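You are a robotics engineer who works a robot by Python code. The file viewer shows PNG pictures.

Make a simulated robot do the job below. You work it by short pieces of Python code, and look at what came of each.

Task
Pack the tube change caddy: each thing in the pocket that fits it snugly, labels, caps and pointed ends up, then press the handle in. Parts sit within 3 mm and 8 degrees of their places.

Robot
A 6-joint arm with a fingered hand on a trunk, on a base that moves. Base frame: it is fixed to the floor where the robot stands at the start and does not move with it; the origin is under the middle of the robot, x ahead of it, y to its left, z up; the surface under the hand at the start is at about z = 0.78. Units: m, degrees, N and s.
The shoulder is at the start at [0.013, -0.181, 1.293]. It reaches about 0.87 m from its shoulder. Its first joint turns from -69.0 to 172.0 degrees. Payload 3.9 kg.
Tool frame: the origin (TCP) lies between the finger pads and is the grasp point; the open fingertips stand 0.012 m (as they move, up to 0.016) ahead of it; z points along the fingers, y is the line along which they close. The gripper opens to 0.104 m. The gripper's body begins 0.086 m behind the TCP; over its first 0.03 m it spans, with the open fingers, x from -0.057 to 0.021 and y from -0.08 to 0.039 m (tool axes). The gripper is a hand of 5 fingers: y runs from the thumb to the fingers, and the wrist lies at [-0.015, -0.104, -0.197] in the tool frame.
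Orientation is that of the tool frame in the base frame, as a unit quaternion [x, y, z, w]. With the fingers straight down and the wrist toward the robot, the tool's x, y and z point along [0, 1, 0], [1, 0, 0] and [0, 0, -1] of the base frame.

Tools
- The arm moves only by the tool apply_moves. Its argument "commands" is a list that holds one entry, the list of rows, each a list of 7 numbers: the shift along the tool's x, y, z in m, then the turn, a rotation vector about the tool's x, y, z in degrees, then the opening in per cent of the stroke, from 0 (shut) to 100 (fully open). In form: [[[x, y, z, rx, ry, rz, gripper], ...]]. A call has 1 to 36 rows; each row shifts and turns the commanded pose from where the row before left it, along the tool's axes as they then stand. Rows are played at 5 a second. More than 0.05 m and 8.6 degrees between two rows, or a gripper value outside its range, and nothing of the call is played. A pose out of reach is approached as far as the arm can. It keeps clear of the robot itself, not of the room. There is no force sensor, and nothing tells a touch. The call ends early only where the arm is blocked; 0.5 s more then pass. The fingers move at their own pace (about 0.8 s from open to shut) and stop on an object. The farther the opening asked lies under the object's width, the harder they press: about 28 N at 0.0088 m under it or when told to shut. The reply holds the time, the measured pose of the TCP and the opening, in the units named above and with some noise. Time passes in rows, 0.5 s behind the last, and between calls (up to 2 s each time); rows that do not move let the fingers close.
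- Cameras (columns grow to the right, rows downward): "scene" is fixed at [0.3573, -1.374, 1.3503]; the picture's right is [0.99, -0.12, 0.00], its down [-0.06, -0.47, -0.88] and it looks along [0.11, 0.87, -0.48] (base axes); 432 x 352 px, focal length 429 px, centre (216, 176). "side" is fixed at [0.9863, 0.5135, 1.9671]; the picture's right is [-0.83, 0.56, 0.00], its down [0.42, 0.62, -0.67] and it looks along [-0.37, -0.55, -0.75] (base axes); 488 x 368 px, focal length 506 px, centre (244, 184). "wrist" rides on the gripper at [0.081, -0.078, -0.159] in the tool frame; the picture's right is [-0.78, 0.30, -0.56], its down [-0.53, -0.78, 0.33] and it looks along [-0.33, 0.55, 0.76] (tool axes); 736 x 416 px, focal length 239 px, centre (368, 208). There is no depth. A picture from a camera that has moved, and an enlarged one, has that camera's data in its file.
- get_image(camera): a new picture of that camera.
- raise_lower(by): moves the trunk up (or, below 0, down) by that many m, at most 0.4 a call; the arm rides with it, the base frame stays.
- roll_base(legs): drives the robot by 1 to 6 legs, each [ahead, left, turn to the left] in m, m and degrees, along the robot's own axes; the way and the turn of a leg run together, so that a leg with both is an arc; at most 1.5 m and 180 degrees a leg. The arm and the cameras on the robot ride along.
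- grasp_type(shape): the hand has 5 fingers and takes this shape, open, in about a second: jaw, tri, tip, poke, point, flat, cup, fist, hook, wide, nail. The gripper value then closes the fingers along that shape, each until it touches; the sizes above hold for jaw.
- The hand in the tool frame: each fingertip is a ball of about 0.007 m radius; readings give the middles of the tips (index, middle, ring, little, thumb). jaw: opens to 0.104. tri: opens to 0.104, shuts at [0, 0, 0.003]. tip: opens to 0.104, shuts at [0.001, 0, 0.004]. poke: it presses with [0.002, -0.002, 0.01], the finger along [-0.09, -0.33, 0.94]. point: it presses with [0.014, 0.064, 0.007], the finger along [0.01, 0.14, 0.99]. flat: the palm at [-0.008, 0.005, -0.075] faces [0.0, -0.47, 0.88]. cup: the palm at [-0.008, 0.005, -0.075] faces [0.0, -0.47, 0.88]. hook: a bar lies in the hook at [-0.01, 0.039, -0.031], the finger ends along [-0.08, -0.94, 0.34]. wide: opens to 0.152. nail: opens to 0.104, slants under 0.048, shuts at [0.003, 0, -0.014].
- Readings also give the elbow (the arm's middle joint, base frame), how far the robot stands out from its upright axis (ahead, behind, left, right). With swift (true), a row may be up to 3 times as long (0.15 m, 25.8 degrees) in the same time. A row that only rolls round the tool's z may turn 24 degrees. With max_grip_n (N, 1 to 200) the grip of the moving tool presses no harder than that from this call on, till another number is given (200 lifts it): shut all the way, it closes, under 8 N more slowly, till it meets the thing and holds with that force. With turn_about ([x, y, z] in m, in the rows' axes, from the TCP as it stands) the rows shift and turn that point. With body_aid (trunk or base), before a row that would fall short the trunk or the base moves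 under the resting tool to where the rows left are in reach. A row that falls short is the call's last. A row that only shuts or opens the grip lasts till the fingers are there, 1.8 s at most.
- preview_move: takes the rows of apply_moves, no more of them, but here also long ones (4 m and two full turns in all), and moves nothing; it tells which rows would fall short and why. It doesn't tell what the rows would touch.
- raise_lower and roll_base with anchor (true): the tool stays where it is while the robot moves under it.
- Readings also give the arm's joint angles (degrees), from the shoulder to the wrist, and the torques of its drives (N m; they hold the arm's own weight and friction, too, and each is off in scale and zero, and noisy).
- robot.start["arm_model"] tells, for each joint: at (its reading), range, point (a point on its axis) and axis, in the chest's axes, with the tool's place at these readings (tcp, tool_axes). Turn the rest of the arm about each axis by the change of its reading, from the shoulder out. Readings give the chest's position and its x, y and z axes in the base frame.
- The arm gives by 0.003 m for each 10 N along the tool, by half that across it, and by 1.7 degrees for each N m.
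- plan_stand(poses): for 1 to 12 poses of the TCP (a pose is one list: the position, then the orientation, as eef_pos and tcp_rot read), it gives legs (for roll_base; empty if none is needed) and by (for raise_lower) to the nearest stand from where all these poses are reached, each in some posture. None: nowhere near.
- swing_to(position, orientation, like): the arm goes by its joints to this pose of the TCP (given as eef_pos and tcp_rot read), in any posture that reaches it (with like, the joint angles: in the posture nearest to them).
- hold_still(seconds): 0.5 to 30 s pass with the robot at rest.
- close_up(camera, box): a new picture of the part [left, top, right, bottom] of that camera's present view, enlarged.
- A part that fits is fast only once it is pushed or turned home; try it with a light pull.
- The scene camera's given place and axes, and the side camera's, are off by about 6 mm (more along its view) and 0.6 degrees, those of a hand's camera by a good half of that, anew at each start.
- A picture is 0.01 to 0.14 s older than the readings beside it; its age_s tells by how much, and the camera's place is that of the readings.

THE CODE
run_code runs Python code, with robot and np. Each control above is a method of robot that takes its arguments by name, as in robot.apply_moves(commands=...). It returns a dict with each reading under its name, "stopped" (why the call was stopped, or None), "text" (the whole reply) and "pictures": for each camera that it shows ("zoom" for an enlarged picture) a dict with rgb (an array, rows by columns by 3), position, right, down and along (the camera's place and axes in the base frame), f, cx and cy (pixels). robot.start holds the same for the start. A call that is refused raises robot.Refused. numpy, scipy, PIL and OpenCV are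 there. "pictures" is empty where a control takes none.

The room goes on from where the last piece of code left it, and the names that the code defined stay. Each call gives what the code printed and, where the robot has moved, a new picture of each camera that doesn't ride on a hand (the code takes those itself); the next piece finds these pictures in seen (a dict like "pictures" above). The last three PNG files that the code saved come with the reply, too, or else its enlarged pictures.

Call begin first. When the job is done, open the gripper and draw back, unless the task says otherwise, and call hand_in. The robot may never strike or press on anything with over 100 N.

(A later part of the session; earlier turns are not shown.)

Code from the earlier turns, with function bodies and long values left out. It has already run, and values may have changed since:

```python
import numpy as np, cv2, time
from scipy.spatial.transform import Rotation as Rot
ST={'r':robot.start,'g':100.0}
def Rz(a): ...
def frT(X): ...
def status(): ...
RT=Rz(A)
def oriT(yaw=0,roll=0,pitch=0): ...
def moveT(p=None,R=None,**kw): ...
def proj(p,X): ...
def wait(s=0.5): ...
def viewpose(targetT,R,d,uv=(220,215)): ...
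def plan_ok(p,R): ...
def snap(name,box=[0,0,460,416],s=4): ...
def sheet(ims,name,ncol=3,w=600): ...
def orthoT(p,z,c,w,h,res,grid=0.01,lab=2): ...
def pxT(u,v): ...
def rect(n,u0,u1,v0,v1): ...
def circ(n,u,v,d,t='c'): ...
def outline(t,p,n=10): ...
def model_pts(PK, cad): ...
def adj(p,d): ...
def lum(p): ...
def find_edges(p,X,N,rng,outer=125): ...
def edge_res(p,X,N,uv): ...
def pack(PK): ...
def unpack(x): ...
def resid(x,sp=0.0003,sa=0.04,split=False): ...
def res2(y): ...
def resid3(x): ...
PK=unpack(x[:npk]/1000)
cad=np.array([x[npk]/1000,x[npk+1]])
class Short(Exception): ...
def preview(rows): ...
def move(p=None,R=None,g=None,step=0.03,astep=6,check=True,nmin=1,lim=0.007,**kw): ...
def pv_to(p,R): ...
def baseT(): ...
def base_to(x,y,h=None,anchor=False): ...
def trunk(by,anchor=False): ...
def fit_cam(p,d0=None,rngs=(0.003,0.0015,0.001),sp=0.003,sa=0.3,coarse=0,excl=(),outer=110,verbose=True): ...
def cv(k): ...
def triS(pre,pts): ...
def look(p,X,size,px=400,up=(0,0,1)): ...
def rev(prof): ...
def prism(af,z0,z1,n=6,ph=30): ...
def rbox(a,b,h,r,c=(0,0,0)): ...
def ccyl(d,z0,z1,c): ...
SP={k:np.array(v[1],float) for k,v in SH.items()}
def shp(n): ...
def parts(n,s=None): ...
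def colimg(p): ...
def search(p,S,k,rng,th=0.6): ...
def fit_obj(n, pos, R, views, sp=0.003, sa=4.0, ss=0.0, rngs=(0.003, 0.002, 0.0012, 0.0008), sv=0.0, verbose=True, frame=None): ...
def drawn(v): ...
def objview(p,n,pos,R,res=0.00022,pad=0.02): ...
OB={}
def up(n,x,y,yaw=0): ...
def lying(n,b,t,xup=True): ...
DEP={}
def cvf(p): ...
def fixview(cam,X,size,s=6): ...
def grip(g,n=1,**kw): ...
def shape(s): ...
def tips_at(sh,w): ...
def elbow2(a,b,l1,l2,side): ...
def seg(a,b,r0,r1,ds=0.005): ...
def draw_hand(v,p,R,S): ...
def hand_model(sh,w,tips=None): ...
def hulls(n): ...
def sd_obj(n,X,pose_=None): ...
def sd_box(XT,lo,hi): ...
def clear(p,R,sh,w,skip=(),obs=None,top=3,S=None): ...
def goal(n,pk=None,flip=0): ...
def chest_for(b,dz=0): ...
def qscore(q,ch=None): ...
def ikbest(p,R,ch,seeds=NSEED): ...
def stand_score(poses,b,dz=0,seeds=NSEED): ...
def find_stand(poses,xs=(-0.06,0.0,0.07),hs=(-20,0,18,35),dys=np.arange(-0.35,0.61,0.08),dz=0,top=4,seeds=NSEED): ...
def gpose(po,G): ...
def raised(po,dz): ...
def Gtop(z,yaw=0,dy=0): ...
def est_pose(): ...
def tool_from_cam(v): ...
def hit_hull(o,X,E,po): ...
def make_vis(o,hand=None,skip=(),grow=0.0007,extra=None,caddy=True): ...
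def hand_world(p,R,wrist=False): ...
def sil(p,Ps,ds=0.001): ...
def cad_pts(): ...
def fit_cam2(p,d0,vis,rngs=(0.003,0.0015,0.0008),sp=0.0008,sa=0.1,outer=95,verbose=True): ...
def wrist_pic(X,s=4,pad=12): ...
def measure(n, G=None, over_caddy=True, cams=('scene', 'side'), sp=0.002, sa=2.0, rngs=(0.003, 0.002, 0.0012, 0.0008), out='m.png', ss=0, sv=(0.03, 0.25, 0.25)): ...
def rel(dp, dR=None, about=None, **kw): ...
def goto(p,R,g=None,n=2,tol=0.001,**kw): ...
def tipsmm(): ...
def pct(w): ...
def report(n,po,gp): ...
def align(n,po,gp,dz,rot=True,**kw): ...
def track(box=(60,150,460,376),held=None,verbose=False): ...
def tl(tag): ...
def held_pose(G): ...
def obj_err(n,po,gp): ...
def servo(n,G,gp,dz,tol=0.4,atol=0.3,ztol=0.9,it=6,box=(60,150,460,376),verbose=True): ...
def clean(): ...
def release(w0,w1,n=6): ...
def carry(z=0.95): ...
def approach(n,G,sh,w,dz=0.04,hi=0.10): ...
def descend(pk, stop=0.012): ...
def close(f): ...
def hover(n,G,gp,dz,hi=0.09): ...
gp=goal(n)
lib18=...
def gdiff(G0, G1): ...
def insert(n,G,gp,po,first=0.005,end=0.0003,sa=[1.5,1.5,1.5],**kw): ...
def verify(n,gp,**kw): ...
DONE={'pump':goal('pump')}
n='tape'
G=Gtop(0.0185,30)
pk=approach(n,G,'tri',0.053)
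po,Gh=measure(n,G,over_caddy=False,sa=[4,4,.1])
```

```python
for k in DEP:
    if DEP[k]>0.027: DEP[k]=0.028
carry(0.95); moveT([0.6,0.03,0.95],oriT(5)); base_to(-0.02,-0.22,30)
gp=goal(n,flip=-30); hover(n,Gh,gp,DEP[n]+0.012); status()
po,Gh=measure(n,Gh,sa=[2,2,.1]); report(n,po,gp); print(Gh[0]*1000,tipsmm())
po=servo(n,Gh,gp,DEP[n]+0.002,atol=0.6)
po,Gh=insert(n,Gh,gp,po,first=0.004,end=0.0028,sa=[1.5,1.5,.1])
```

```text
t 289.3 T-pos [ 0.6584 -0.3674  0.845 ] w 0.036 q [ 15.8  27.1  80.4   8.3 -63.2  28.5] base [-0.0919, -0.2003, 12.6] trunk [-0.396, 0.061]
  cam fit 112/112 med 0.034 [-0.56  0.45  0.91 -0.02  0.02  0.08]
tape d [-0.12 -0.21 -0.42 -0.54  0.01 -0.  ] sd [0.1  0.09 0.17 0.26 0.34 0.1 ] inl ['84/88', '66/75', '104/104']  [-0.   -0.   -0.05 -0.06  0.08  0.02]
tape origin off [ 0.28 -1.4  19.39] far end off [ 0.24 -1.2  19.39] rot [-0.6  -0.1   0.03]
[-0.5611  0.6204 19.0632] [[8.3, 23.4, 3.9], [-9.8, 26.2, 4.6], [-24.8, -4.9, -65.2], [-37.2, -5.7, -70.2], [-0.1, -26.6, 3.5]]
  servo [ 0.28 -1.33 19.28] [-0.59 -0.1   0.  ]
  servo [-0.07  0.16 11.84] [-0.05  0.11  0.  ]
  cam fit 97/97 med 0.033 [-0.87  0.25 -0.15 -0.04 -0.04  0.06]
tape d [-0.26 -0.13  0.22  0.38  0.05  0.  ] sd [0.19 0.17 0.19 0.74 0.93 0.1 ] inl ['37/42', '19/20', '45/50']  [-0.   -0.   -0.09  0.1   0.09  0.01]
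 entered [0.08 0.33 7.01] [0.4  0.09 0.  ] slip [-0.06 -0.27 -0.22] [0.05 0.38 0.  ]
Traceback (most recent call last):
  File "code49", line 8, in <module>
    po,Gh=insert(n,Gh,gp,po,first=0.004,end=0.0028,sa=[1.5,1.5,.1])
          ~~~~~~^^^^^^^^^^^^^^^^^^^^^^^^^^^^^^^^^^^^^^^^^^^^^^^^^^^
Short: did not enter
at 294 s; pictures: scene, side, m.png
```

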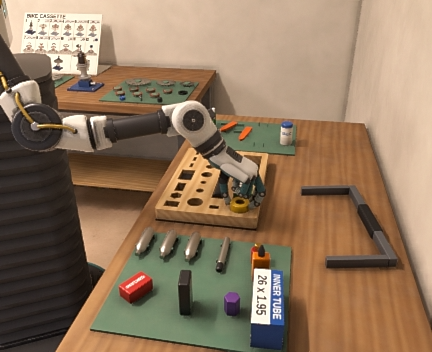

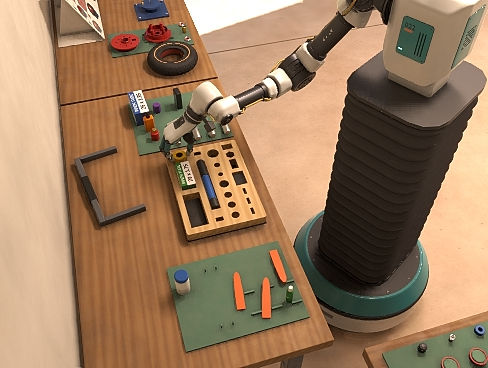

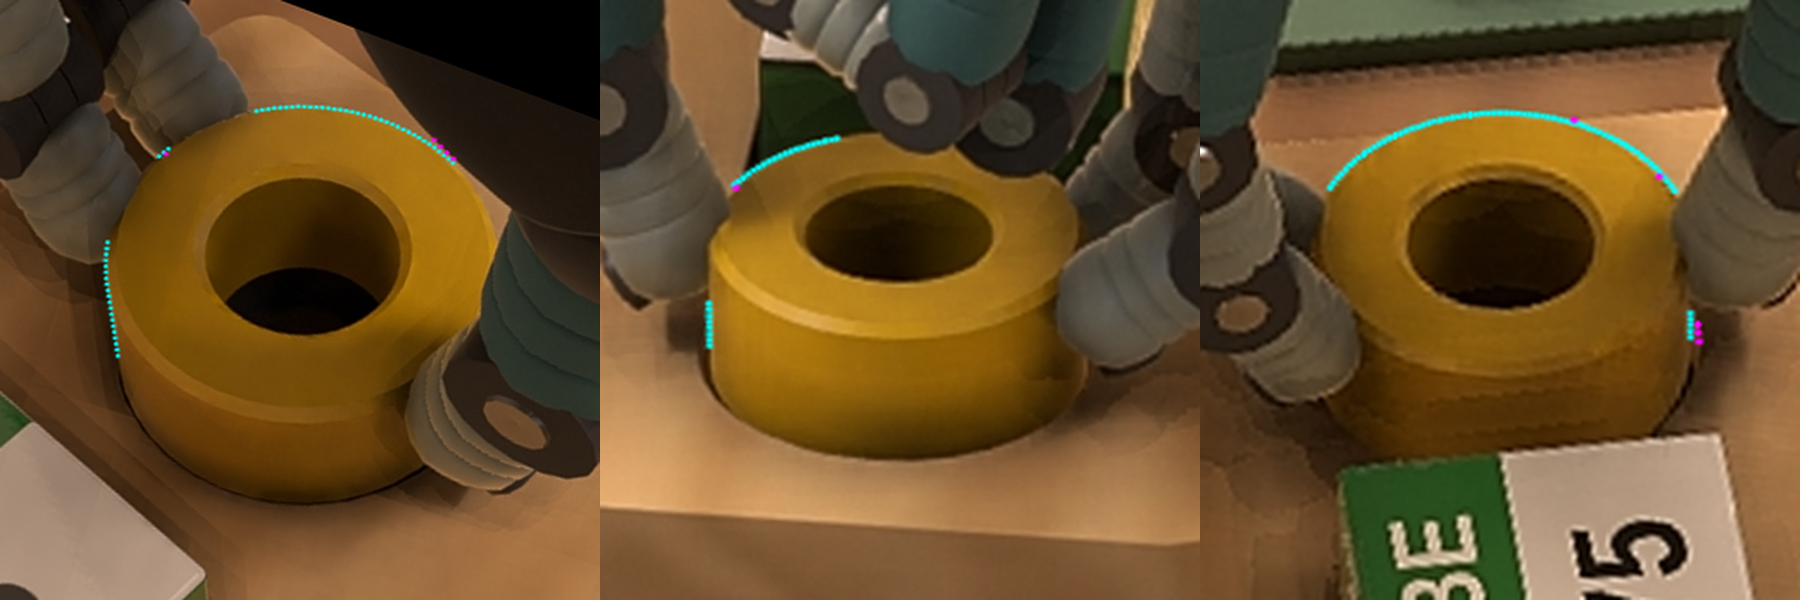

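```python
lib18=lib18.replace('dep-0.0025','dep-0.0015'); exec(lib18)
rel([0,0,-0.0043],step=0.002,check=False); wait(1); track(held=(n,Gh)); print(obj_err(n,held_pose(Gh),gp))
release(0.036,0.050); rel([0,0,0.07],step=0.012)
verify(n,gp,sa=[2,2,.1])
# plan the right side
G=Gtop(0.048); pk=gpose(OB['tubeL'],G); pl=gpose(goal('tubeL'),G)
print(clear(*pk,'tri',0.060,skip=['tubeL']))
for o in find_stand([raised(pk,0.1),pk],top=2): print(o)
for o in find_stand([raised(pl,0.1),pl],top=2): print(o)
for yaw in [-88,-28,32,92,152]:
    Gx=Gtop(0.030,yaw-32.1); print('hex',yaw,clear(*gpose(OB['hex'],Gx),'tip',0.032,skip=['hex']))
OB['infl']=(OB['infl'][0],OB['infl'][1])
for yaw in [-90,-60,-30,0,30,60,90]:
    Gx=Gtop(0.029,yaw+12); print('infl',yaw,clear(*gpose(OB['infl'],Gx),'tri',0.036,skip=['infl']))
```

```text
(array([0.4935, 0.1515, 2.6229]), array([0.0168, 0.0207, 0.    ]))
  cam fit 134/136 med 0.038 [ 0.52 -0.33 -0.82  0.03 -0.01  0.06]
tape d [ 0.07  0.41  1.01  0.6   0.32 -0.  ] sd [0.1  0.1  0.18 0.59 0.39 0.1 ] inl ['83/83', '69/70', '64/73']  [-0.   -0.   -0.1   0.09  0.01  0.02]
tape origin off [0.02 0.51 1.01] far end off [0.13 0.31 1.01] rot [ 0.6   0.32 -0.  ]
[(5.3, 'hex', 't4'), (37.0, 'matR', 't1'), (41.8, 'table', 't1')]
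(np.float64(36.7), (0.07, -0.37, 18), [[27, 33, 80, 26, -71, 8], [26, 28, 65, 23, -56, 3]])
(np.float64(36.3), (0.07, -0.53, 35), [[11, 41, 97, 20, -75, 36], [9, 32, 83, 13, -61, 32]])
(40.6, (-0.06, -0.02, 35), [[21, 36, 85, 16, -74, 32], [20, 30, 71, 11, -59, 30]])
(np.float64(35.4), (-0.06, -0.1, 35), [[29, 23, 80, 3, -77, 30], [27, 20, 66, -1, -60, 31]])
hex -88 [(16.1, 'multi', 'f3'), (19.7, 'matR', 't4'), (21.6, 'tubeL', 'f0')]
hex -28 [(-7.4, 'tubeL', 'f0'), (19.8, 'matR', 't4'), (24.8, 'table', 't4')]
hex 32 [(-4.5, 'tubeL', 'f0'), (19.8, 'matR', 't4'), (22.4, 'multi', 'f4')]
hex 92 [(-2.4, 'tubeL', 'f3'), (19.8, 'matR', 't4'), (24.8, 'table', 't4')]
hex 152 [(-2.4, 'tubeL', 'f4'), (19.8, 'matR', 't4'), (24.8, 'table', 't4')]
infl -90 [(-8.3, 'oil', 'f0'), (17.2, 'matR', 't1'), (22.2, 'table', 't1')]
infl -60 [(-11.7, 'oil', 'f1'), (17.2, 'matR', 't1'), (22.2, 'table', 't1')]
infl -30 [(-5.1, 'oil', 'f3'), (17.2, 'matR', 't1'), (22.2, 'table', 't1')]
infl 0 [(-8.0, 'oil', 'f3'), (17.2, 'matR', 't1'), (22.2, 'table', 't1')]
infl 30 [(2.5, 'oil', 'f3'), (17.2, 'matR', 't1'), (22.2, 'table', 't1')]
infl 60 [(7.6, 'oil', 'f4'), (17.2, 'matR', 't1'), (22.2, 'table', 't1')]
infl 90 [(-6.2, 'oil', 'f4'), (17.2, 'matR', 't1'), (22.2, 'table', 't1')]
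at 300 s; pictures: scene, side, m.png
```

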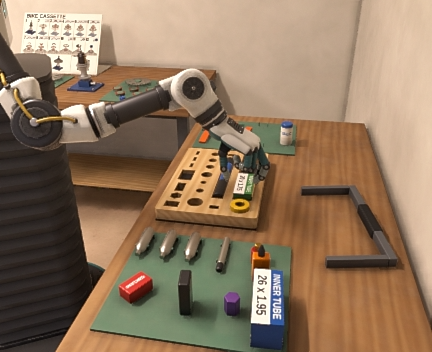

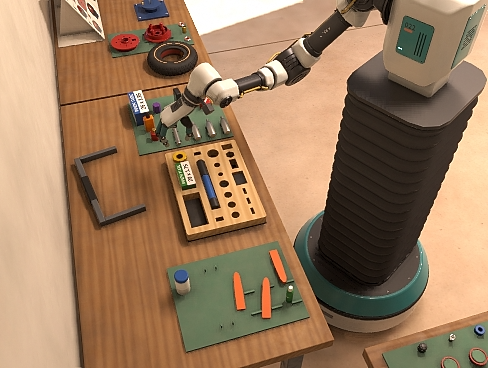

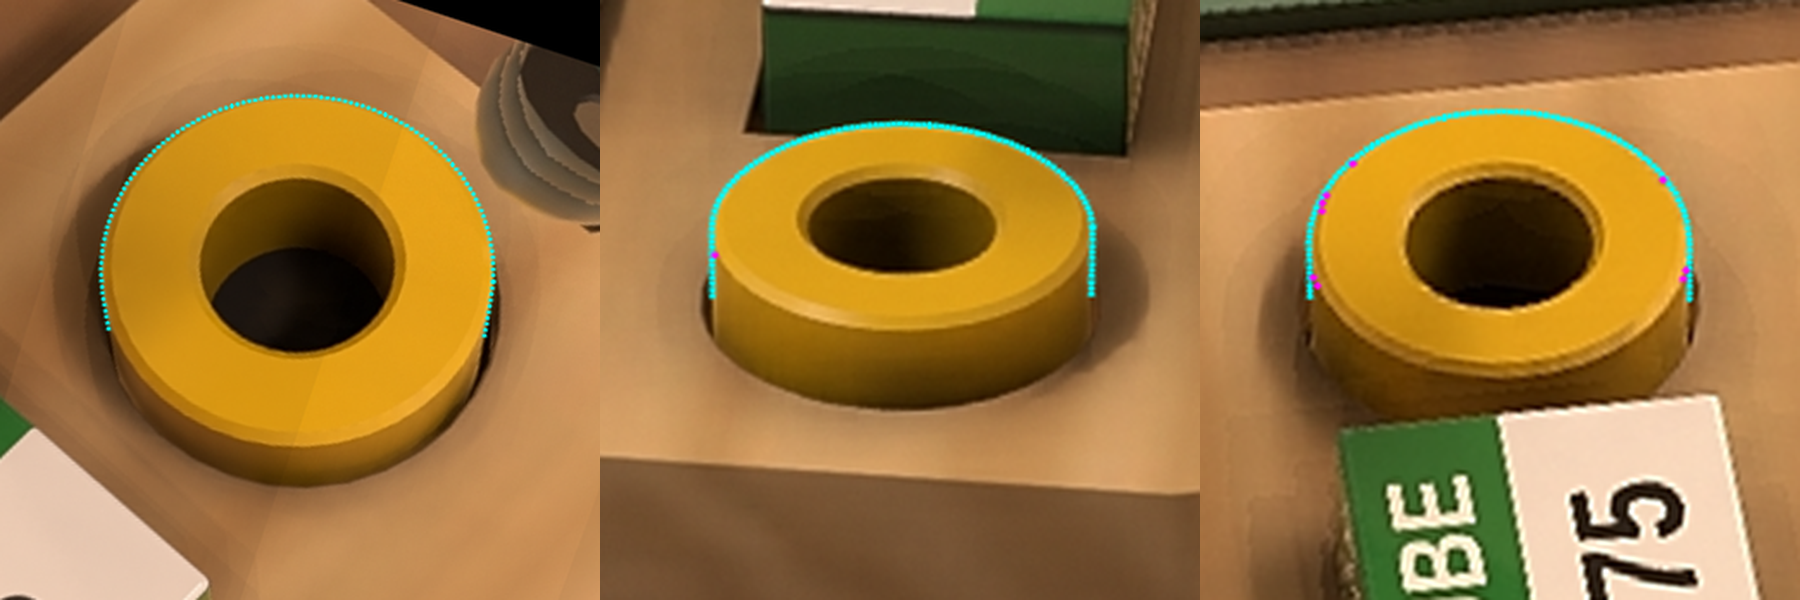

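```python
carry(0.96); base_to(0.04,-0.50,32); status()
n='tubeL'; G=Gtop(0.0505); pk=approach(n,G,'tri',0.060); descend(pk); close(16)
rel([0,0,0.04],step=0.008)
po,Gh=measure(n,G,over_caddy=False,sa=3); print(gdiff(G,Gh),tipsmm())
```

```text
t 305.5 T-pos [ 0.7237 -0.6258  0.962 ] w 0.0492 q [ 20.   33.7  94.6  15.  -80.9  30. ] base [-0.1122, -0.4795, 13.8] trunk [-0.396, 0.061]
clear [(7.8, 'hex', 't4'), (39.5, 'matR', 't1'), (44.3, 'table', 't1')]
at pick, off [ 0.7 -0.3  0.5] corr [ 0.5  0.8 -1.6]
w 0.0436 [[9.4, 29.7, 3.6], [-8.6, 29.5, 4.2], [-24.5, -6.1, -61.1], [-35.8, -7.8, -66.1], [0.1, -31.7, 3.6]]
tubeL d [-0.49  0.39 -2.17  0.61  0.06  0.18] sd [0.35 0.37 0.27 0.07 0.06 0.03] inl ['233/235', '203/226', '234/254']  [-0.07  0.28  0.3   1.83 -0.24  0.59]
(array([ 0.7176, -0.4597,  2.1695]), array([ 0.0148,  0.6079, -0.1874])) [[9.4, 29.7, 3.6], [-8.6, 29.5, 4.2], [-25.1, -3.8, -65.9], [-36.6, -4.9, -70.5], [0.1, -31.7, 3.6]]
at 316 s; pictures: scene, side, m.png
```

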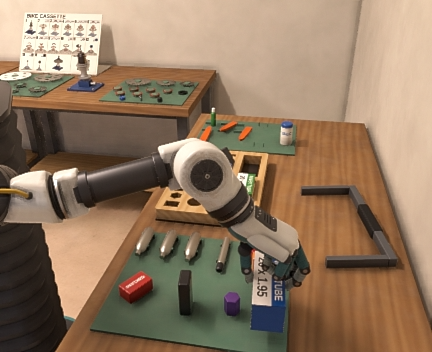

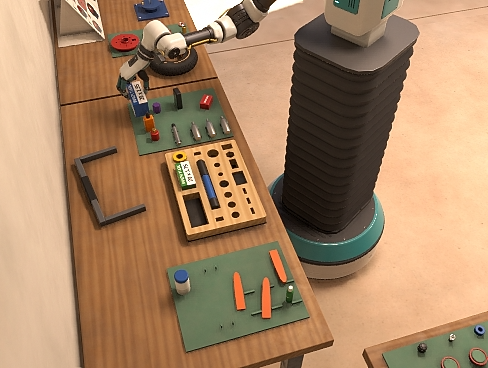

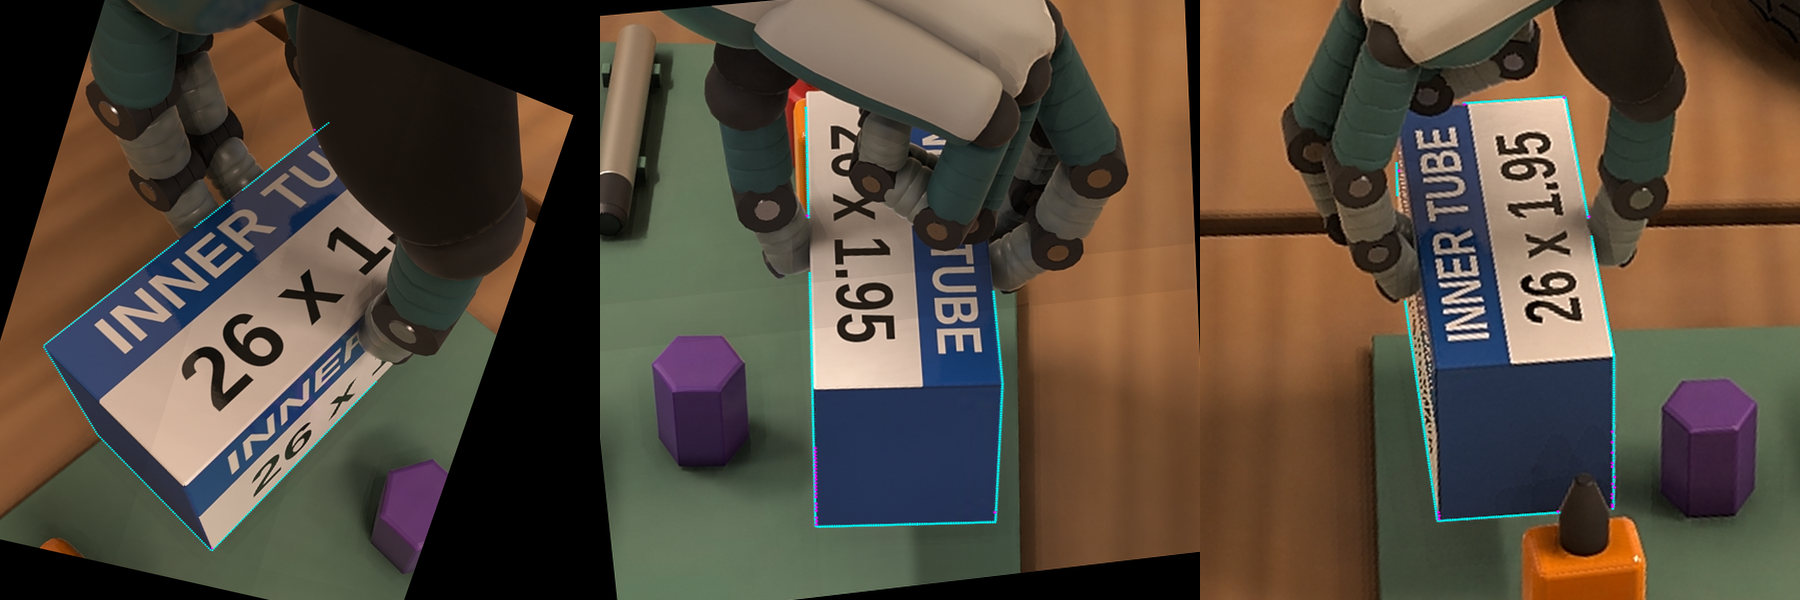

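```python
carry(0.97); moveT([0.68,-0.6,0.97],oriT(0)); base_to(-0.04,-0.06,32)
gp=goal(n); hover(n,Gh,gp,DEP[n]+0.010); status()
po,Gh=measure(n,Gh,ss=[.3,.3,.3]); report(n,po,gp); print(Gh[0]*1000,tipsmm()); SP[n]=ST['s']
po=servo(n,Gh,gp,DEP[n]+0.002,box=(40,130,460,367))
po,Gh=insert(n,Gh,gp,po)
```

```text
t 324.7 T-pos [ 0.6578 -0.1467  0.8772] w 0.0422 q [ 22.9  21.5  79.7   2.3 -69.9  29. ] base [-0.0599, -0.0513, 14.6] trunk [-0.396, 0.061]
  cam fit 172/177 med 0.038 [-1.07  0.17 -0.38  0.02  0.01 -0.07]
tubeL d [-0.56  0.14  0.93 -1.15  0.42 -0.5 ] sd [0.09 0.12 0.21 0.07 0.06 0.03] inl ['243/245', '212/215', '227/229'] ('s', array([ 49.8, 124.9,  54.8])) [-0.   -0.01 -0.18  0.26  0.29  0.28]
tubeL origin off [-1.25  0.81 38.23] far end off [-0.91  1.76 38.22] rot [-0.99  0.34 -0.29]
[ 0.8219 -0.7887 51.7384] [[10.2, 29.6, 4.3], [-8.6, 29.5, 4.2], [-25.1, -3.8, -65.9], [-36.6, -4.9, -70.5], [0.7, -30.4, 3.3]]
  servo [-1.16  0.78 38.29] [-0.91  0.35 -0.32]
  servo [ 0.01  0.12 30.76] [-0.34  0.02 -0.3 ]
  servo [-0.06 -0.41 29.9 ] [0.19 0.19 0.24]
  servo [-0.17 -0.48 29.63] [0.22 0.21 0.17]
  servo [ 0.41  0.48 30.15] [-0.25 -0.4  -0.37]
  servo [ 0.73  0.05 30.41] [-0.18 -0.21  0.18]
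  servo [-0.8   0.58 30.84] [ 0.26 -0.08  0.3 ]
  cam fit 148/150 med 0.036 [-1.25 -0.37 -0.5  -0.01  0.03 -0.02]
tubeL d [ 0.14 -0.28  0.02  1.06 -0.48  0.29] sd [0.15 0.07 0.21 0.1  0.17 0.04] inl ['118/119', '88/94', '113/116']  [-0.   -0.   -0.05  0.12  0.17  0.06]
 entered [ 0.21  0.77 22.03] [ 1.35 -0.56  0.5 ] slip [ 0.22  0.37 -0.02] [-0.49  1.05 -0.28]
  cam fit 129/129 med 0.035 [-0.73  0.42 -0.81 -0.04  0.03 -0.03]
tubeL d [ 0.2   0.19 -0.01  0.64 -0.38 -0.03] sd [0.17 0.08 0.21 0.11 0.35 0.04] inl ['110/110', '71/77', '96/100']  [-0.   -0.   -0.05  0.09  0.15  0.07]
 down [-0.7   0.37  0.87] [ 0.42 -0.21  0.04] slip [0.49 0.39 0.  ] [-0.38  0.64  0.04] w 0.0431
at 339 s; pictures: scene, side, m.png
```

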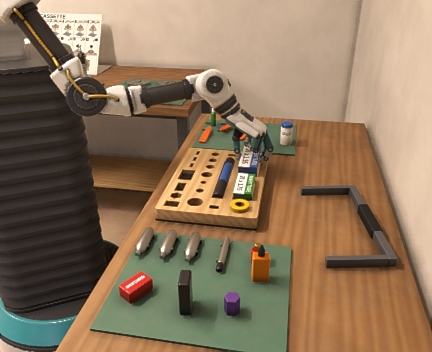

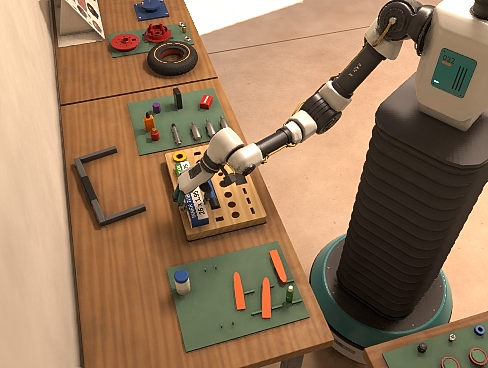

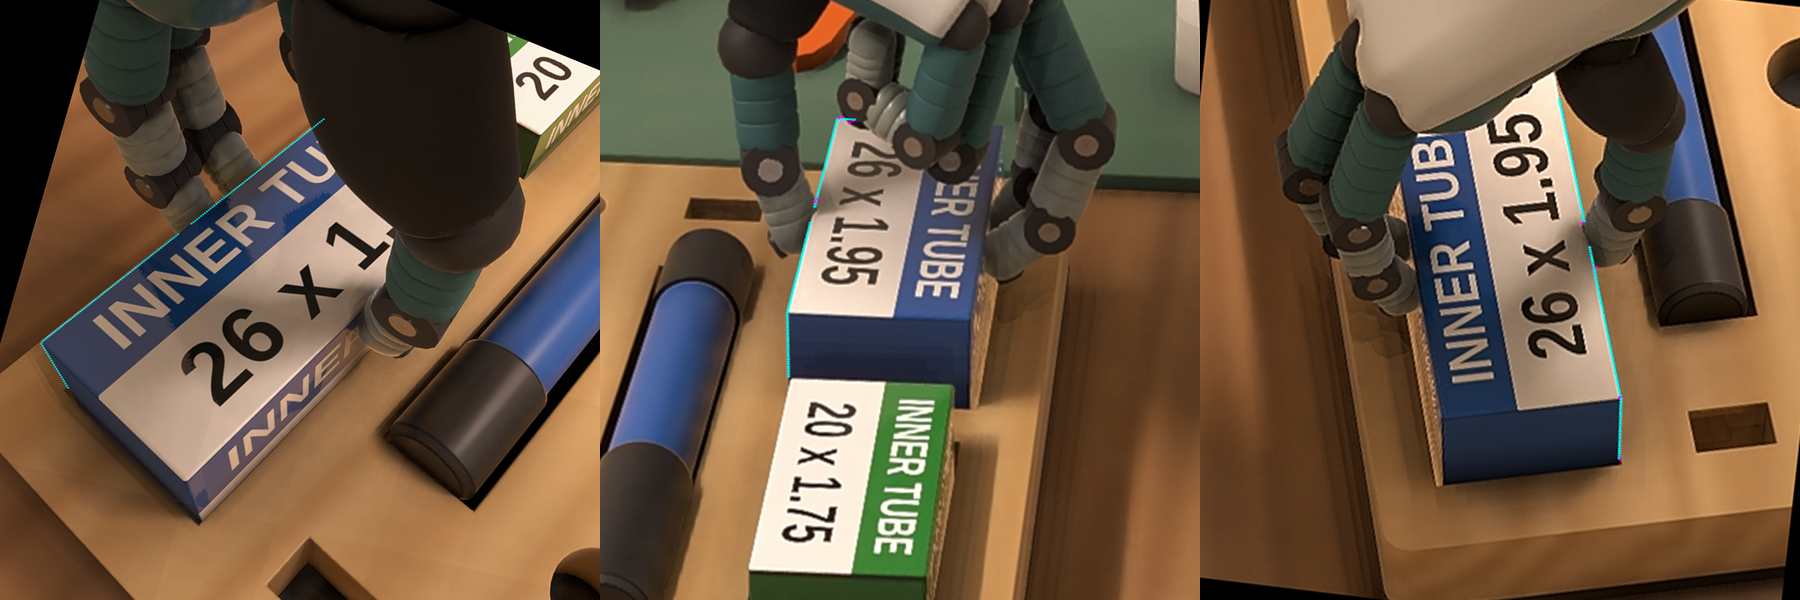

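```python
release(0.043,0.056); rel([0,0,0.07],step=0.012)
verify(n,gp,out='a.png')
n='hex'; G=Gtop(0.0305,0); pk=gpose(OB[n],G)
st=find_stand([raised(pk,0.1),pk],top=3); print(st)
carry(0.96); moveT([0.64,-0.2,0.96],oriT(10)); base_to(*st[0][1]); status()
pk=approach(n,G,'tip',0.034); descend(pk); close(8)
rel([0,0,0.03],step=0.008)
po,Gh=measure(n,G,over_caddy=False,sa=4); print(gdiff(G,Gh),tipsmm())
```

```text
cam fit 212/213 med 0.039 [-0.66 -0.01 -0.15  0.06 -0.01 -0.09]
tubeL d [-1.08  0.06  0.02 -0.18  0.04  0.04] sd [0.1  0.1  0.17 0.09 0.17 0.03] inl ['148/148', '134/146', '160/160']  [-0.   -0.   -0.13  0.36  0.12  0.04]
tubeL origin off [-1.1  -0.03  0.02] far end off [-1.06  0.15  0.02] rot [-0.18  0.04  0.04]
[(np.float64(40.5), (0.0, -0.6, 35), [[20, 33, 89, 32, -71, 2], [19, 27, 74, 29, -57, -5]]), (np.float64(40.5), (0.07, -0.44, 18), [[18, 33, 94, 42, -74, -12], [17, 27, 80, 39, -62, -21]]), (np.float64(37.4), (0.07, -0.6, 35), [[6, 36, 107, 30, -73, 13], [5, 28, 93, 25, -60, 5]])]
t 351.6 T-pos [ 0.674  -0.7005  0.961 ] w 0.0553 q [ 15.7  39.8  97.9  25.1 -77.7  25.9] base [-0.1924, -0.5665, 17.2] trunk [-0.396, 0.061]
clear [(20.4, 'matR', 't4'), (22.3, 'multi', 'f4'), (25.4, 'table', 't4')]
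at pick, off [-0.3  1.   0.3] corr [0.3 0.  0.9]
w 0.0222 [[0.4, 16.4, 4.1], [-7.8, -2.7, -55.8], [-24.5, -7.1, -64.0], [-36.3, -7.4, -68.5], [-0.7, -18.0, 2.0]]
hex d [ 0.35 -1.    0.06  0.68 -0.19  0.02] sd [0.38 0.42 0.42 0.27 0.21 0.47] inl ['77/77', '93/94', '84/85']  [ 0.12  0.2   0.31 -0.08 -0.22  0.67]
(array([-0.9006, -0.0874, -0.0545]), array([-0.5182,  0.4767, -0.0205])) [[0.4, 16.4, 4.1], [-7.2, -3.1, -59.0], [-25.5, -5.2, -66.4], [-36.7, -4.9, -69.9], [-0.7, -18.0, 2.0]]
at 365 s; pictures: scene, side, a.png, m.png
```

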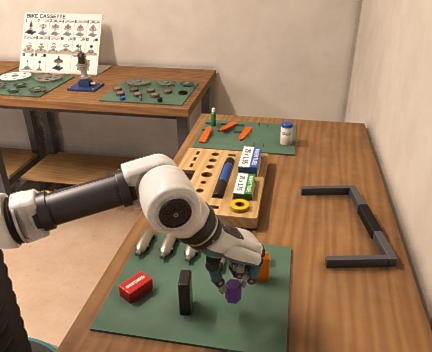

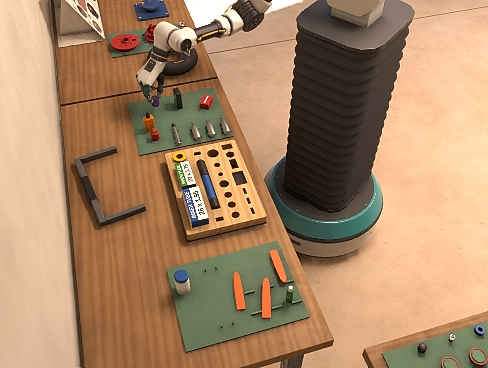

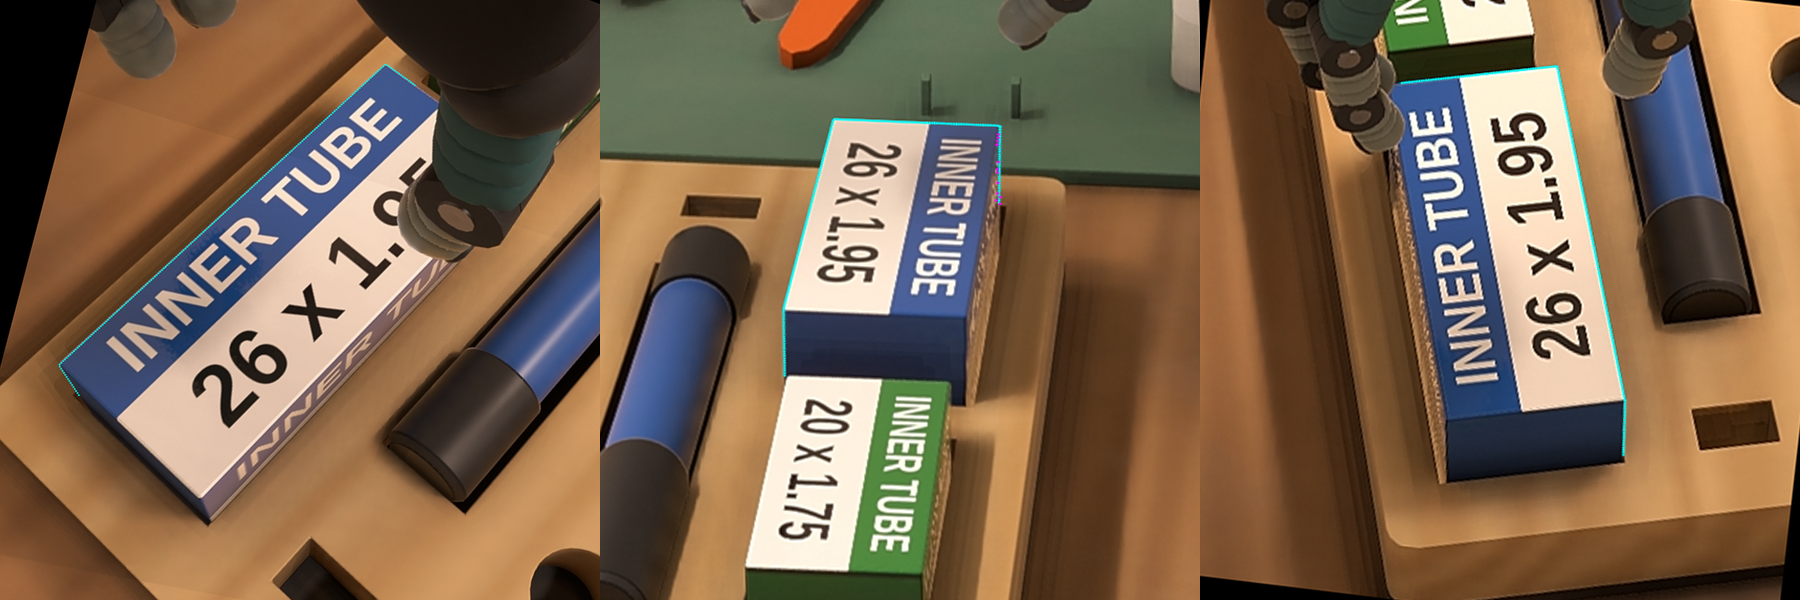

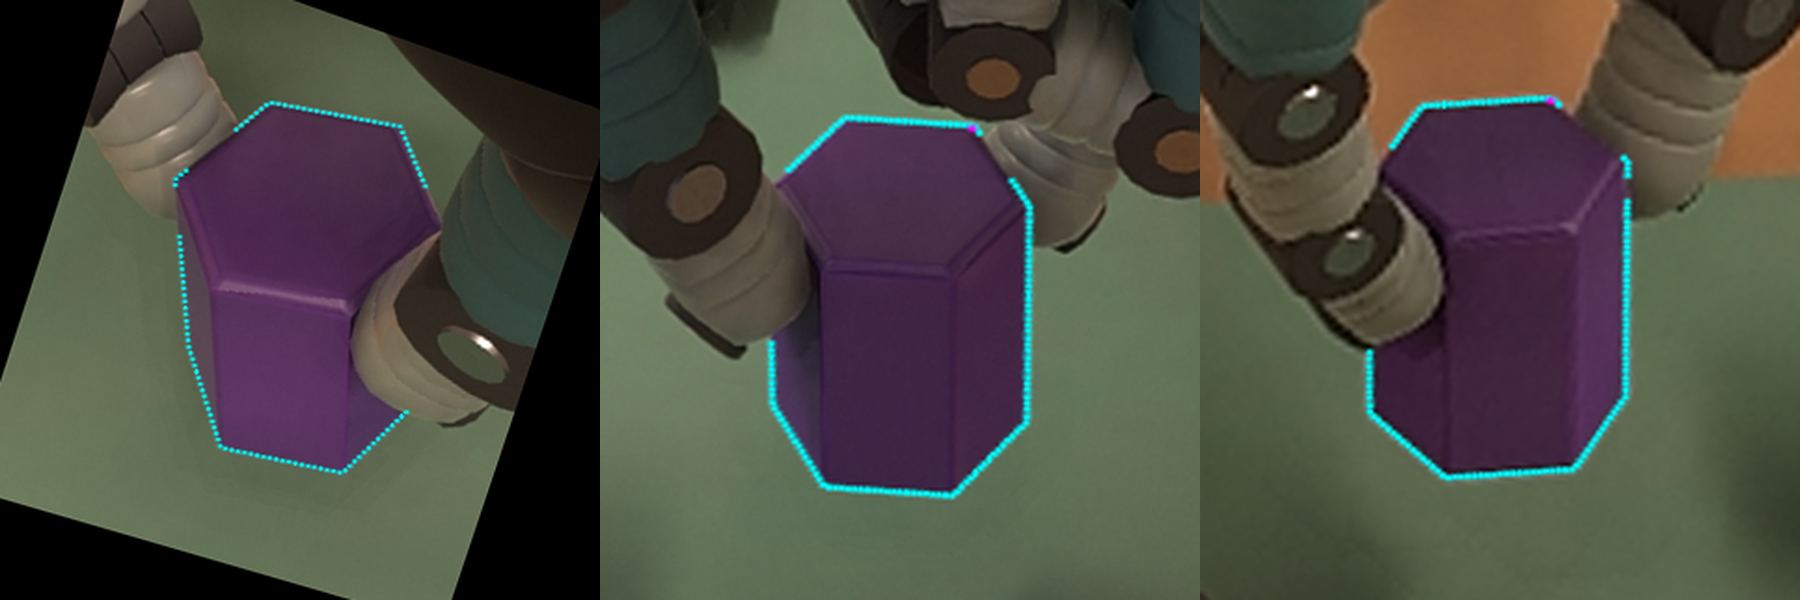

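```python
lib19=r'''
def travel(poses,z=0.96,st=None,**kw):
    # find a stand for the poses; turn the hand to the new pose's orientation (relative to the robot) on the way
    if st is None:
        sts=find_stand(poses,top=3,**kw); print('stands',[(round(float(s[0])),s[1]) for s in sts],sts[0][2]); st=sts[0][1]
    carry(z); base_to(*st); status()
'''
exec(lib19)
gp=goal(n); h=gpose(gp,Gh)
travel([raised(h,0.1),h],xs=(-0.14,-0.07,0.0),hs=(18,35))
hover(n,Gh,gp,DEP[n]+0.010)
po,Gh=measure(n,Gh); report(n,po,gp); print(Gh[0]*1000,tipsmm())
po=servo(n,Gh,gp,DEP[n]+0.002,tol=0.5,atol=0.8)
po,Gh=insert(n,Gh,gp,po,end=0.0008)
```

```text
stands [(42, (-0.14, -0.05, 18)), (33, (-0.14, 0.03, 18)), (32, (-0.14, -0.21, 35))] [[19, 35, 89, 24, -73, 17], [18, 28, 75, 19, -58, 13]]
t 371.4 T-pos [ 0.5155 -0.3044  0.958 ] w 0.0222 q [ 23.5  34.6  91.5  32.4 -77.4   3.3] base [-0.1436, -0.0137, 0.4] trunk [-0.396, 0.061]
  cam fit 201/206 med 0.028 [-0.59  0.32  0.29  0.02 -0.02 -0.03]
hex d [ 0.01 -0.04  0.56 -0.1  -0.58  0.66] sd [0.1  0.11 0.18 0.28 0.2  0.43] inl ['79/79', '73/75', '91/96']  [-0.   -0.   -0.12  0.06  0.12  0.08]
hex origin off [ 1.26  0.65 28.58] far end off [ 0.78  0.67 28.58] rot [-0.03 -0.85  0.58]
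[ 0.5094  1.1683 29.8709] [[0.4, 16.4, 4.1], [-7.2, -3.1, -59.0], [-25.5, -5.2, -66.4], [-36.7, -4.9, -69.9], [-1.0, -18.6, 3.2]]
  servo [ 1.26  0.59 28.76] [-0.02 -0.84  0.57]
  servo [ 0.25 -0.2  21.47] [-0.17  0.05  0.06]
  servo [ 0.18 -0.14 20.06] [-0.11  0.03  0.1 ]
  cam fit 191/198 med 0.030 [ 0.26  0.   -1.04  0.05 -0.02 -0.02]
hex d [ 0.51 -0.14  0.03 -0.66  1.76  0.  ] sd [0.14 0.17 0.25 0.6  0.35 0.59] inl ['42/42', '35/35', '41/45']  [ 0.   -0.   -0.   -0.03  0.01  0.04]
 entered [-0.89 -0.44 14.82] [-0.82  1.82  0.1 ] slip [-0.32  0.02 -0.04] [ 1.75 -0.67 -0.01]
  cam fit 199/202 med 0.036 [-0.54 -0.05 -1.46 -0.02 -0.05 -0.03]
hex d [-0.5   0.4   0.38 -0.59 -0.28 -0.59] sd [0.18 0.26 0.25 0.98 0.73 0.71] inl ['34/34', '14/15', '38/41']  [ 0.   -0.    0.1   0.02  0.04  0.03]
 down [0.11 0.68 1.47] [-0.5  -0.27 -0.41] slip [ 0.24 -0.43 -0.38] [-0.28 -0.6   0.58] w 0.0209
at 382 s; pictures: scene, side, m.png
```

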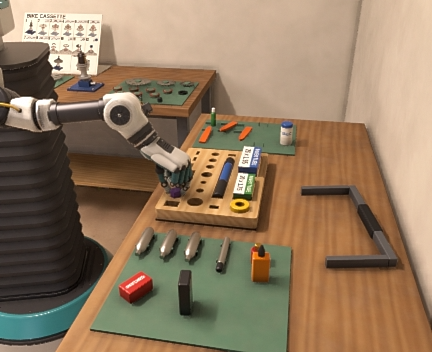

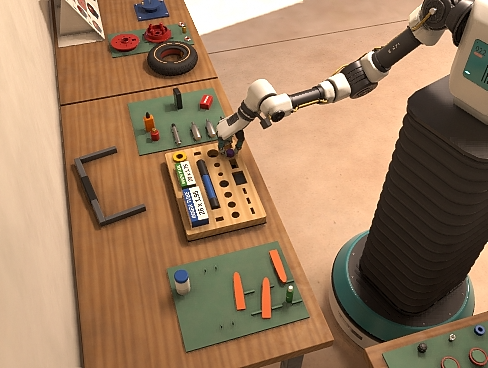

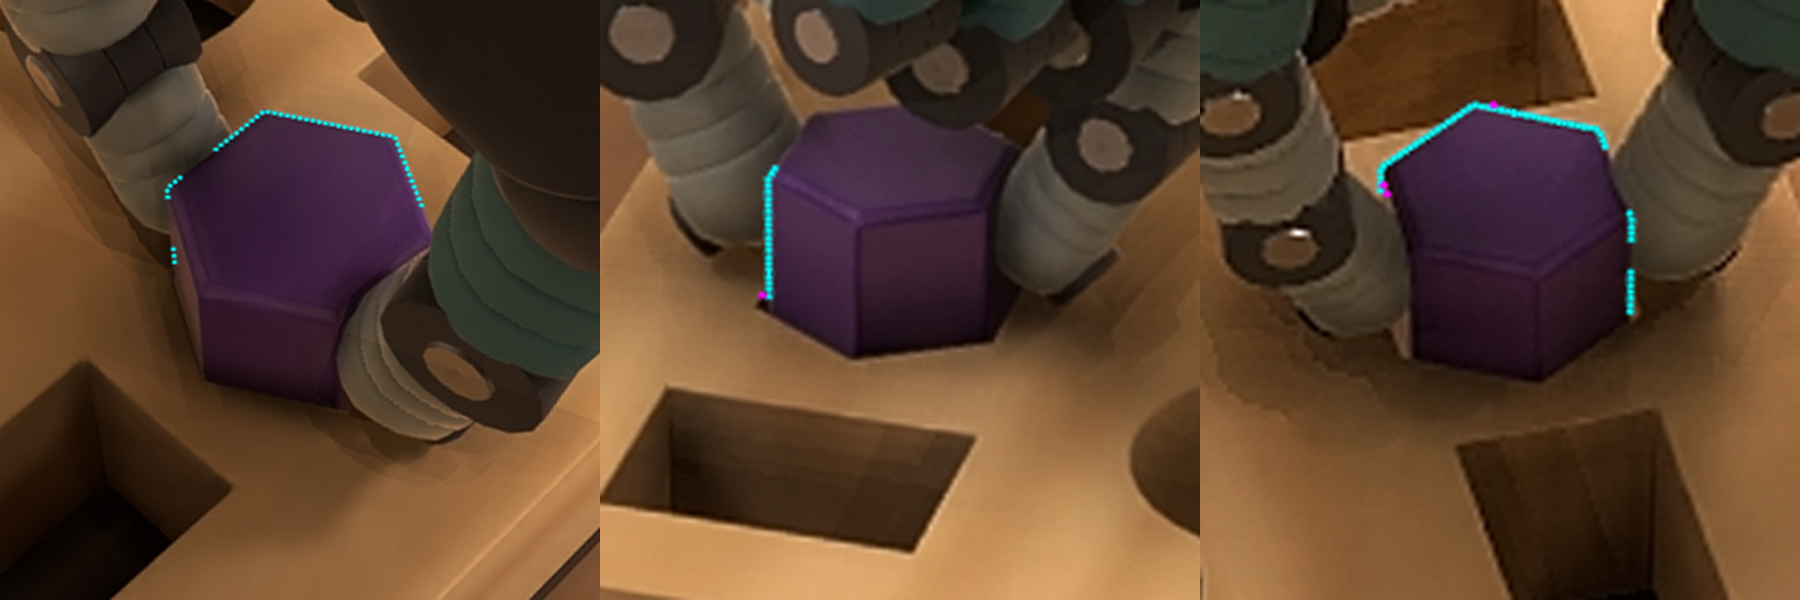

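```python
release(0.021,0.031); rel([0,0,0.06],step=0.012)
verify(n,gp,out='a.png')
n='oil'; G=Gtop(0.053,0); pk=gpose(OB[n],G)
travel([raised(pk,0.1),pk],xs=(0.0,0.05),hs=(18,35))
pk=approach(n,G,'tri',0.042,dz=0.05); descend(pk); close(12)
rel([0,0,0.03],step=0.008)
po,Gh=measure(n,G,over_caddy=False,sa=4); print(gdiff(G,Gh),tipsmm())
```

```text
cam fit 218/219 med 0.026 [-0.46  0.26  0.18  0.08  0.01 -0.06]
hex d [-0.2   0.78  1.61 -0.11  0.16  0.36] sd [0.13 0.17 0.19 0.82 0.5  0.47] inl ['54/55', '56/58', '51/57']  [-0.   -0.   -0.15  0.19  0.16  0.08]
hex origin off [-0.25  0.74  1.61] far end off [-0.16  0.81  1.61] rot [-0.11  0.16  0.36]
stands [(39, (0.0, -0.43, 35)), (39, (0.0, -0.51, 35)), (37, (0.05, -0.35, 18))] [[21, 39, 84, 24, -71, 23], [20, 32, 70, 19, -57, 19]]
t 391.9 T-pos [ 0.6819 -0.4858  0.9594] w 0.0329 q [ 17.3  37.6  97.1  25.2 -77.2  21.9] base [-0.1297, -0.3966, 18.3] trunk [-0.396, 0.061]
clear [(32.7, 'infl', 't0'), (41.6, 'matR', 't1'), (46.6, 'table', 't1')]
at pick, off [ 0.7 -0.  -0.8] corr [ 0.3 -0.  -0.9]
w 0.0245 [[9.0, 18.5, 3.8], [-8.6, 19.6, 4.2], [-25.2, -6.7, -60.5], [-36.3, -6.4, -66.7], [-0.2, -23.2, 3.3]]
oil d [-1.26 -0.28 -0.82 -0.19  0.04  1.39] sd [0.38 0.43 0.41 0.11 0.08 0.26] inl ['101/118', '106/115', '126/157']  [-0.    0.02  0.29  1.25 -0.32  0.05]
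(array([-0.267 , -1.3375,  0.8206]), array([ 0.0626, -0.1859, -1.3883])) [[9.0, 18.5, 3.8], [-8.6, 19.6, 4.2], [-25.0, -5.1, -65.1], [-37.1, -6.4, -69.7], [-0.2, -23.2, 3.3]]
at 404 s; pictures: scene, side, a.png, m.png
```

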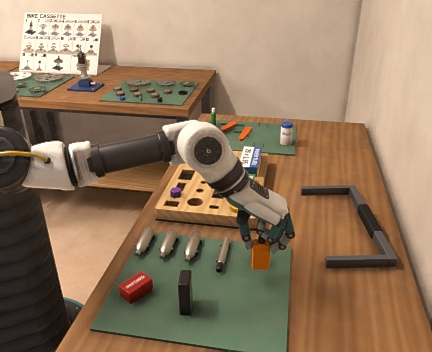

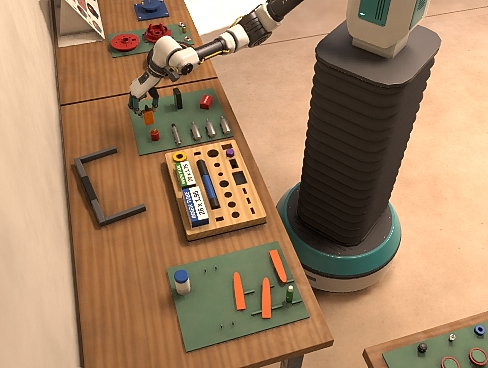

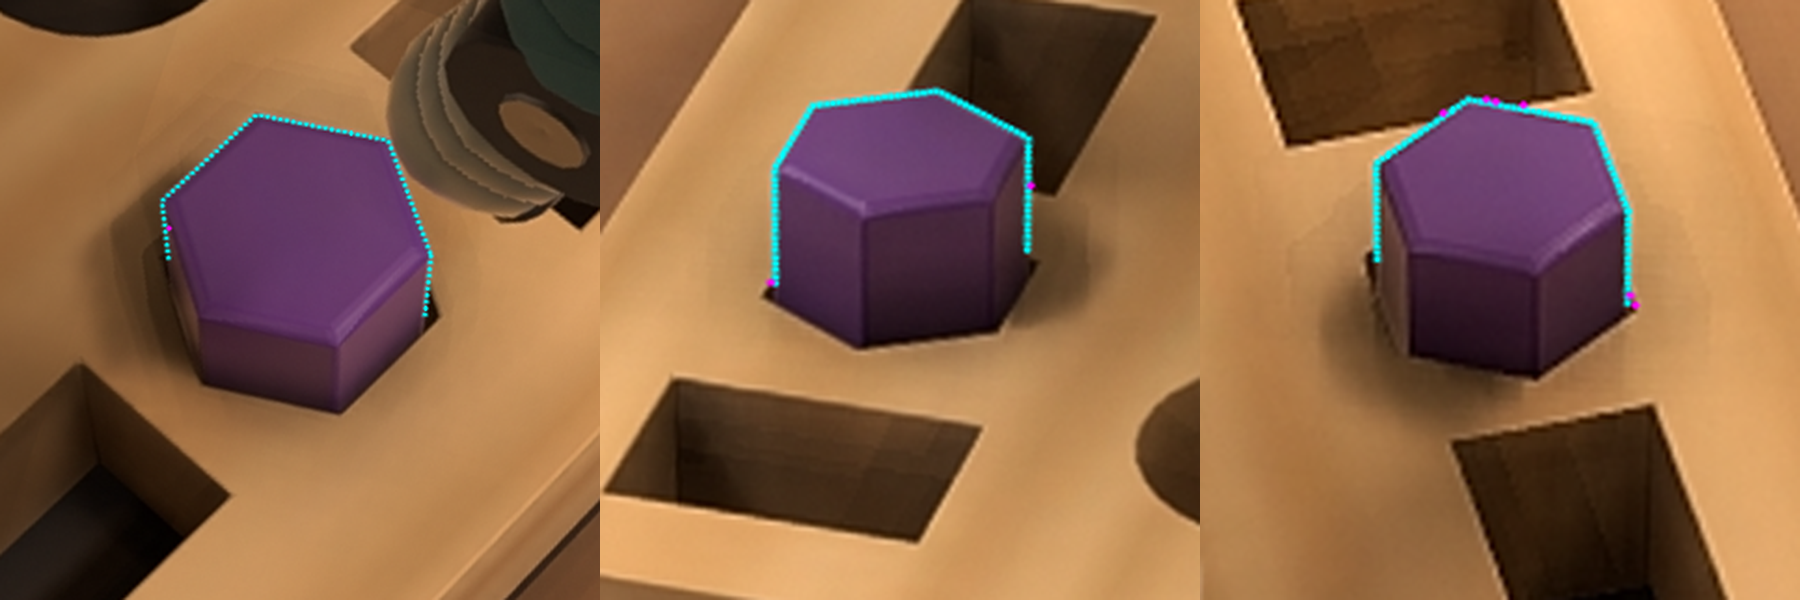

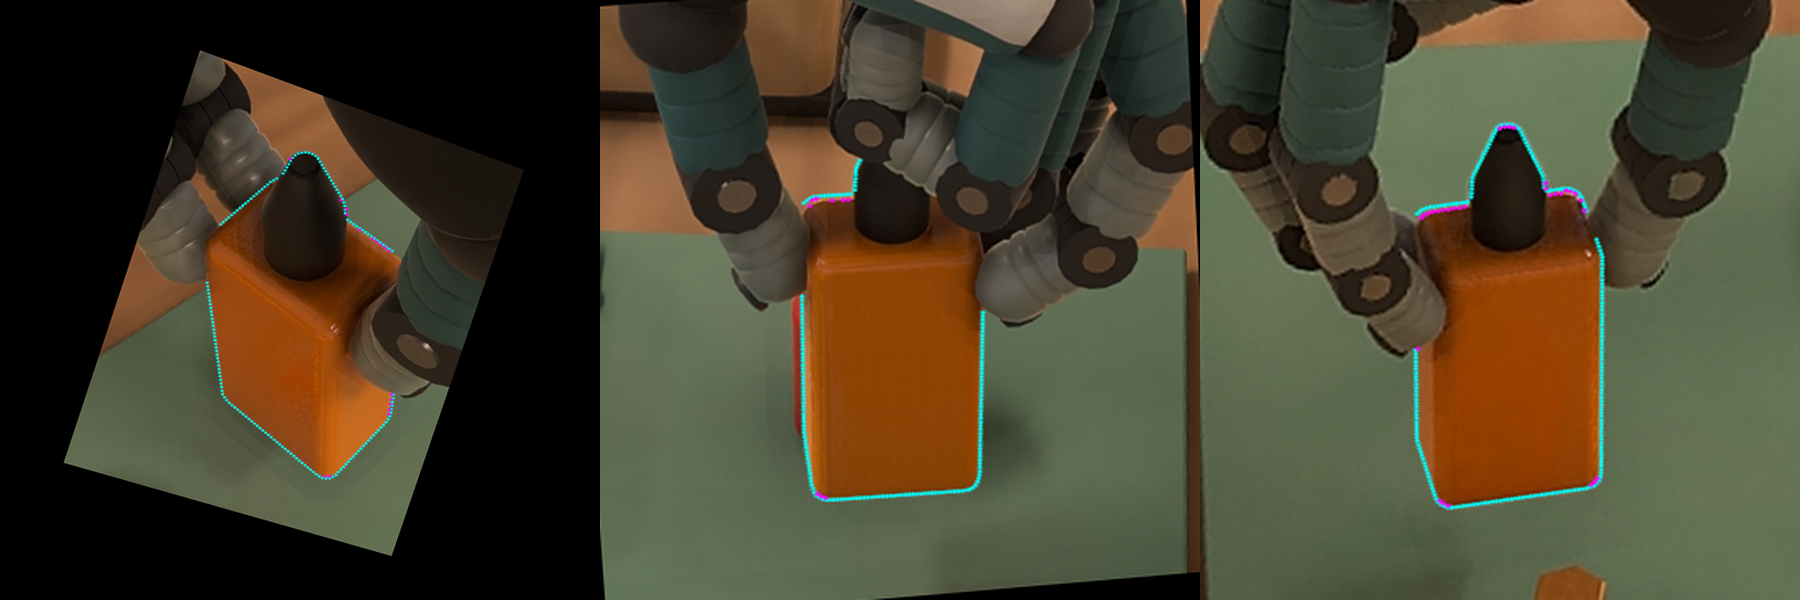

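```python
ims=[]
for pkn,sz in [('hex',0.05),('tape',0.065),('infl',0.05)]:
    for vn in ['c1','c3','c4']:
        v=look(cv(vn),frT([*PK[pkn]['p'][:2],cad[0]-0.008]),sz,500); im=np.clip((v['rgb']/255.)**0.55*255,0,255).astype(np.uint8).copy()
        P,NN=outline(PK[pkn]['t'],PK[pkn]['p'],5)
        for d,c in [(0,(0,255,0)),(DEP[pkn],(0,255,255))]:
            for u in proj(v,(np.c_[P,np.zeros(len(P))]@Rz(cad[1]).T+np.r_[PK[pkn]['p'][:2],cad[0]-d])@RT.T): cv2.circle(im,(int(round(u[0])),int(round(u[1]))),1,c,-1)
        ims.append(im)
sheet(ims,'a.png',3,500)
```

```text
at 404 s; pictures: a.png
```

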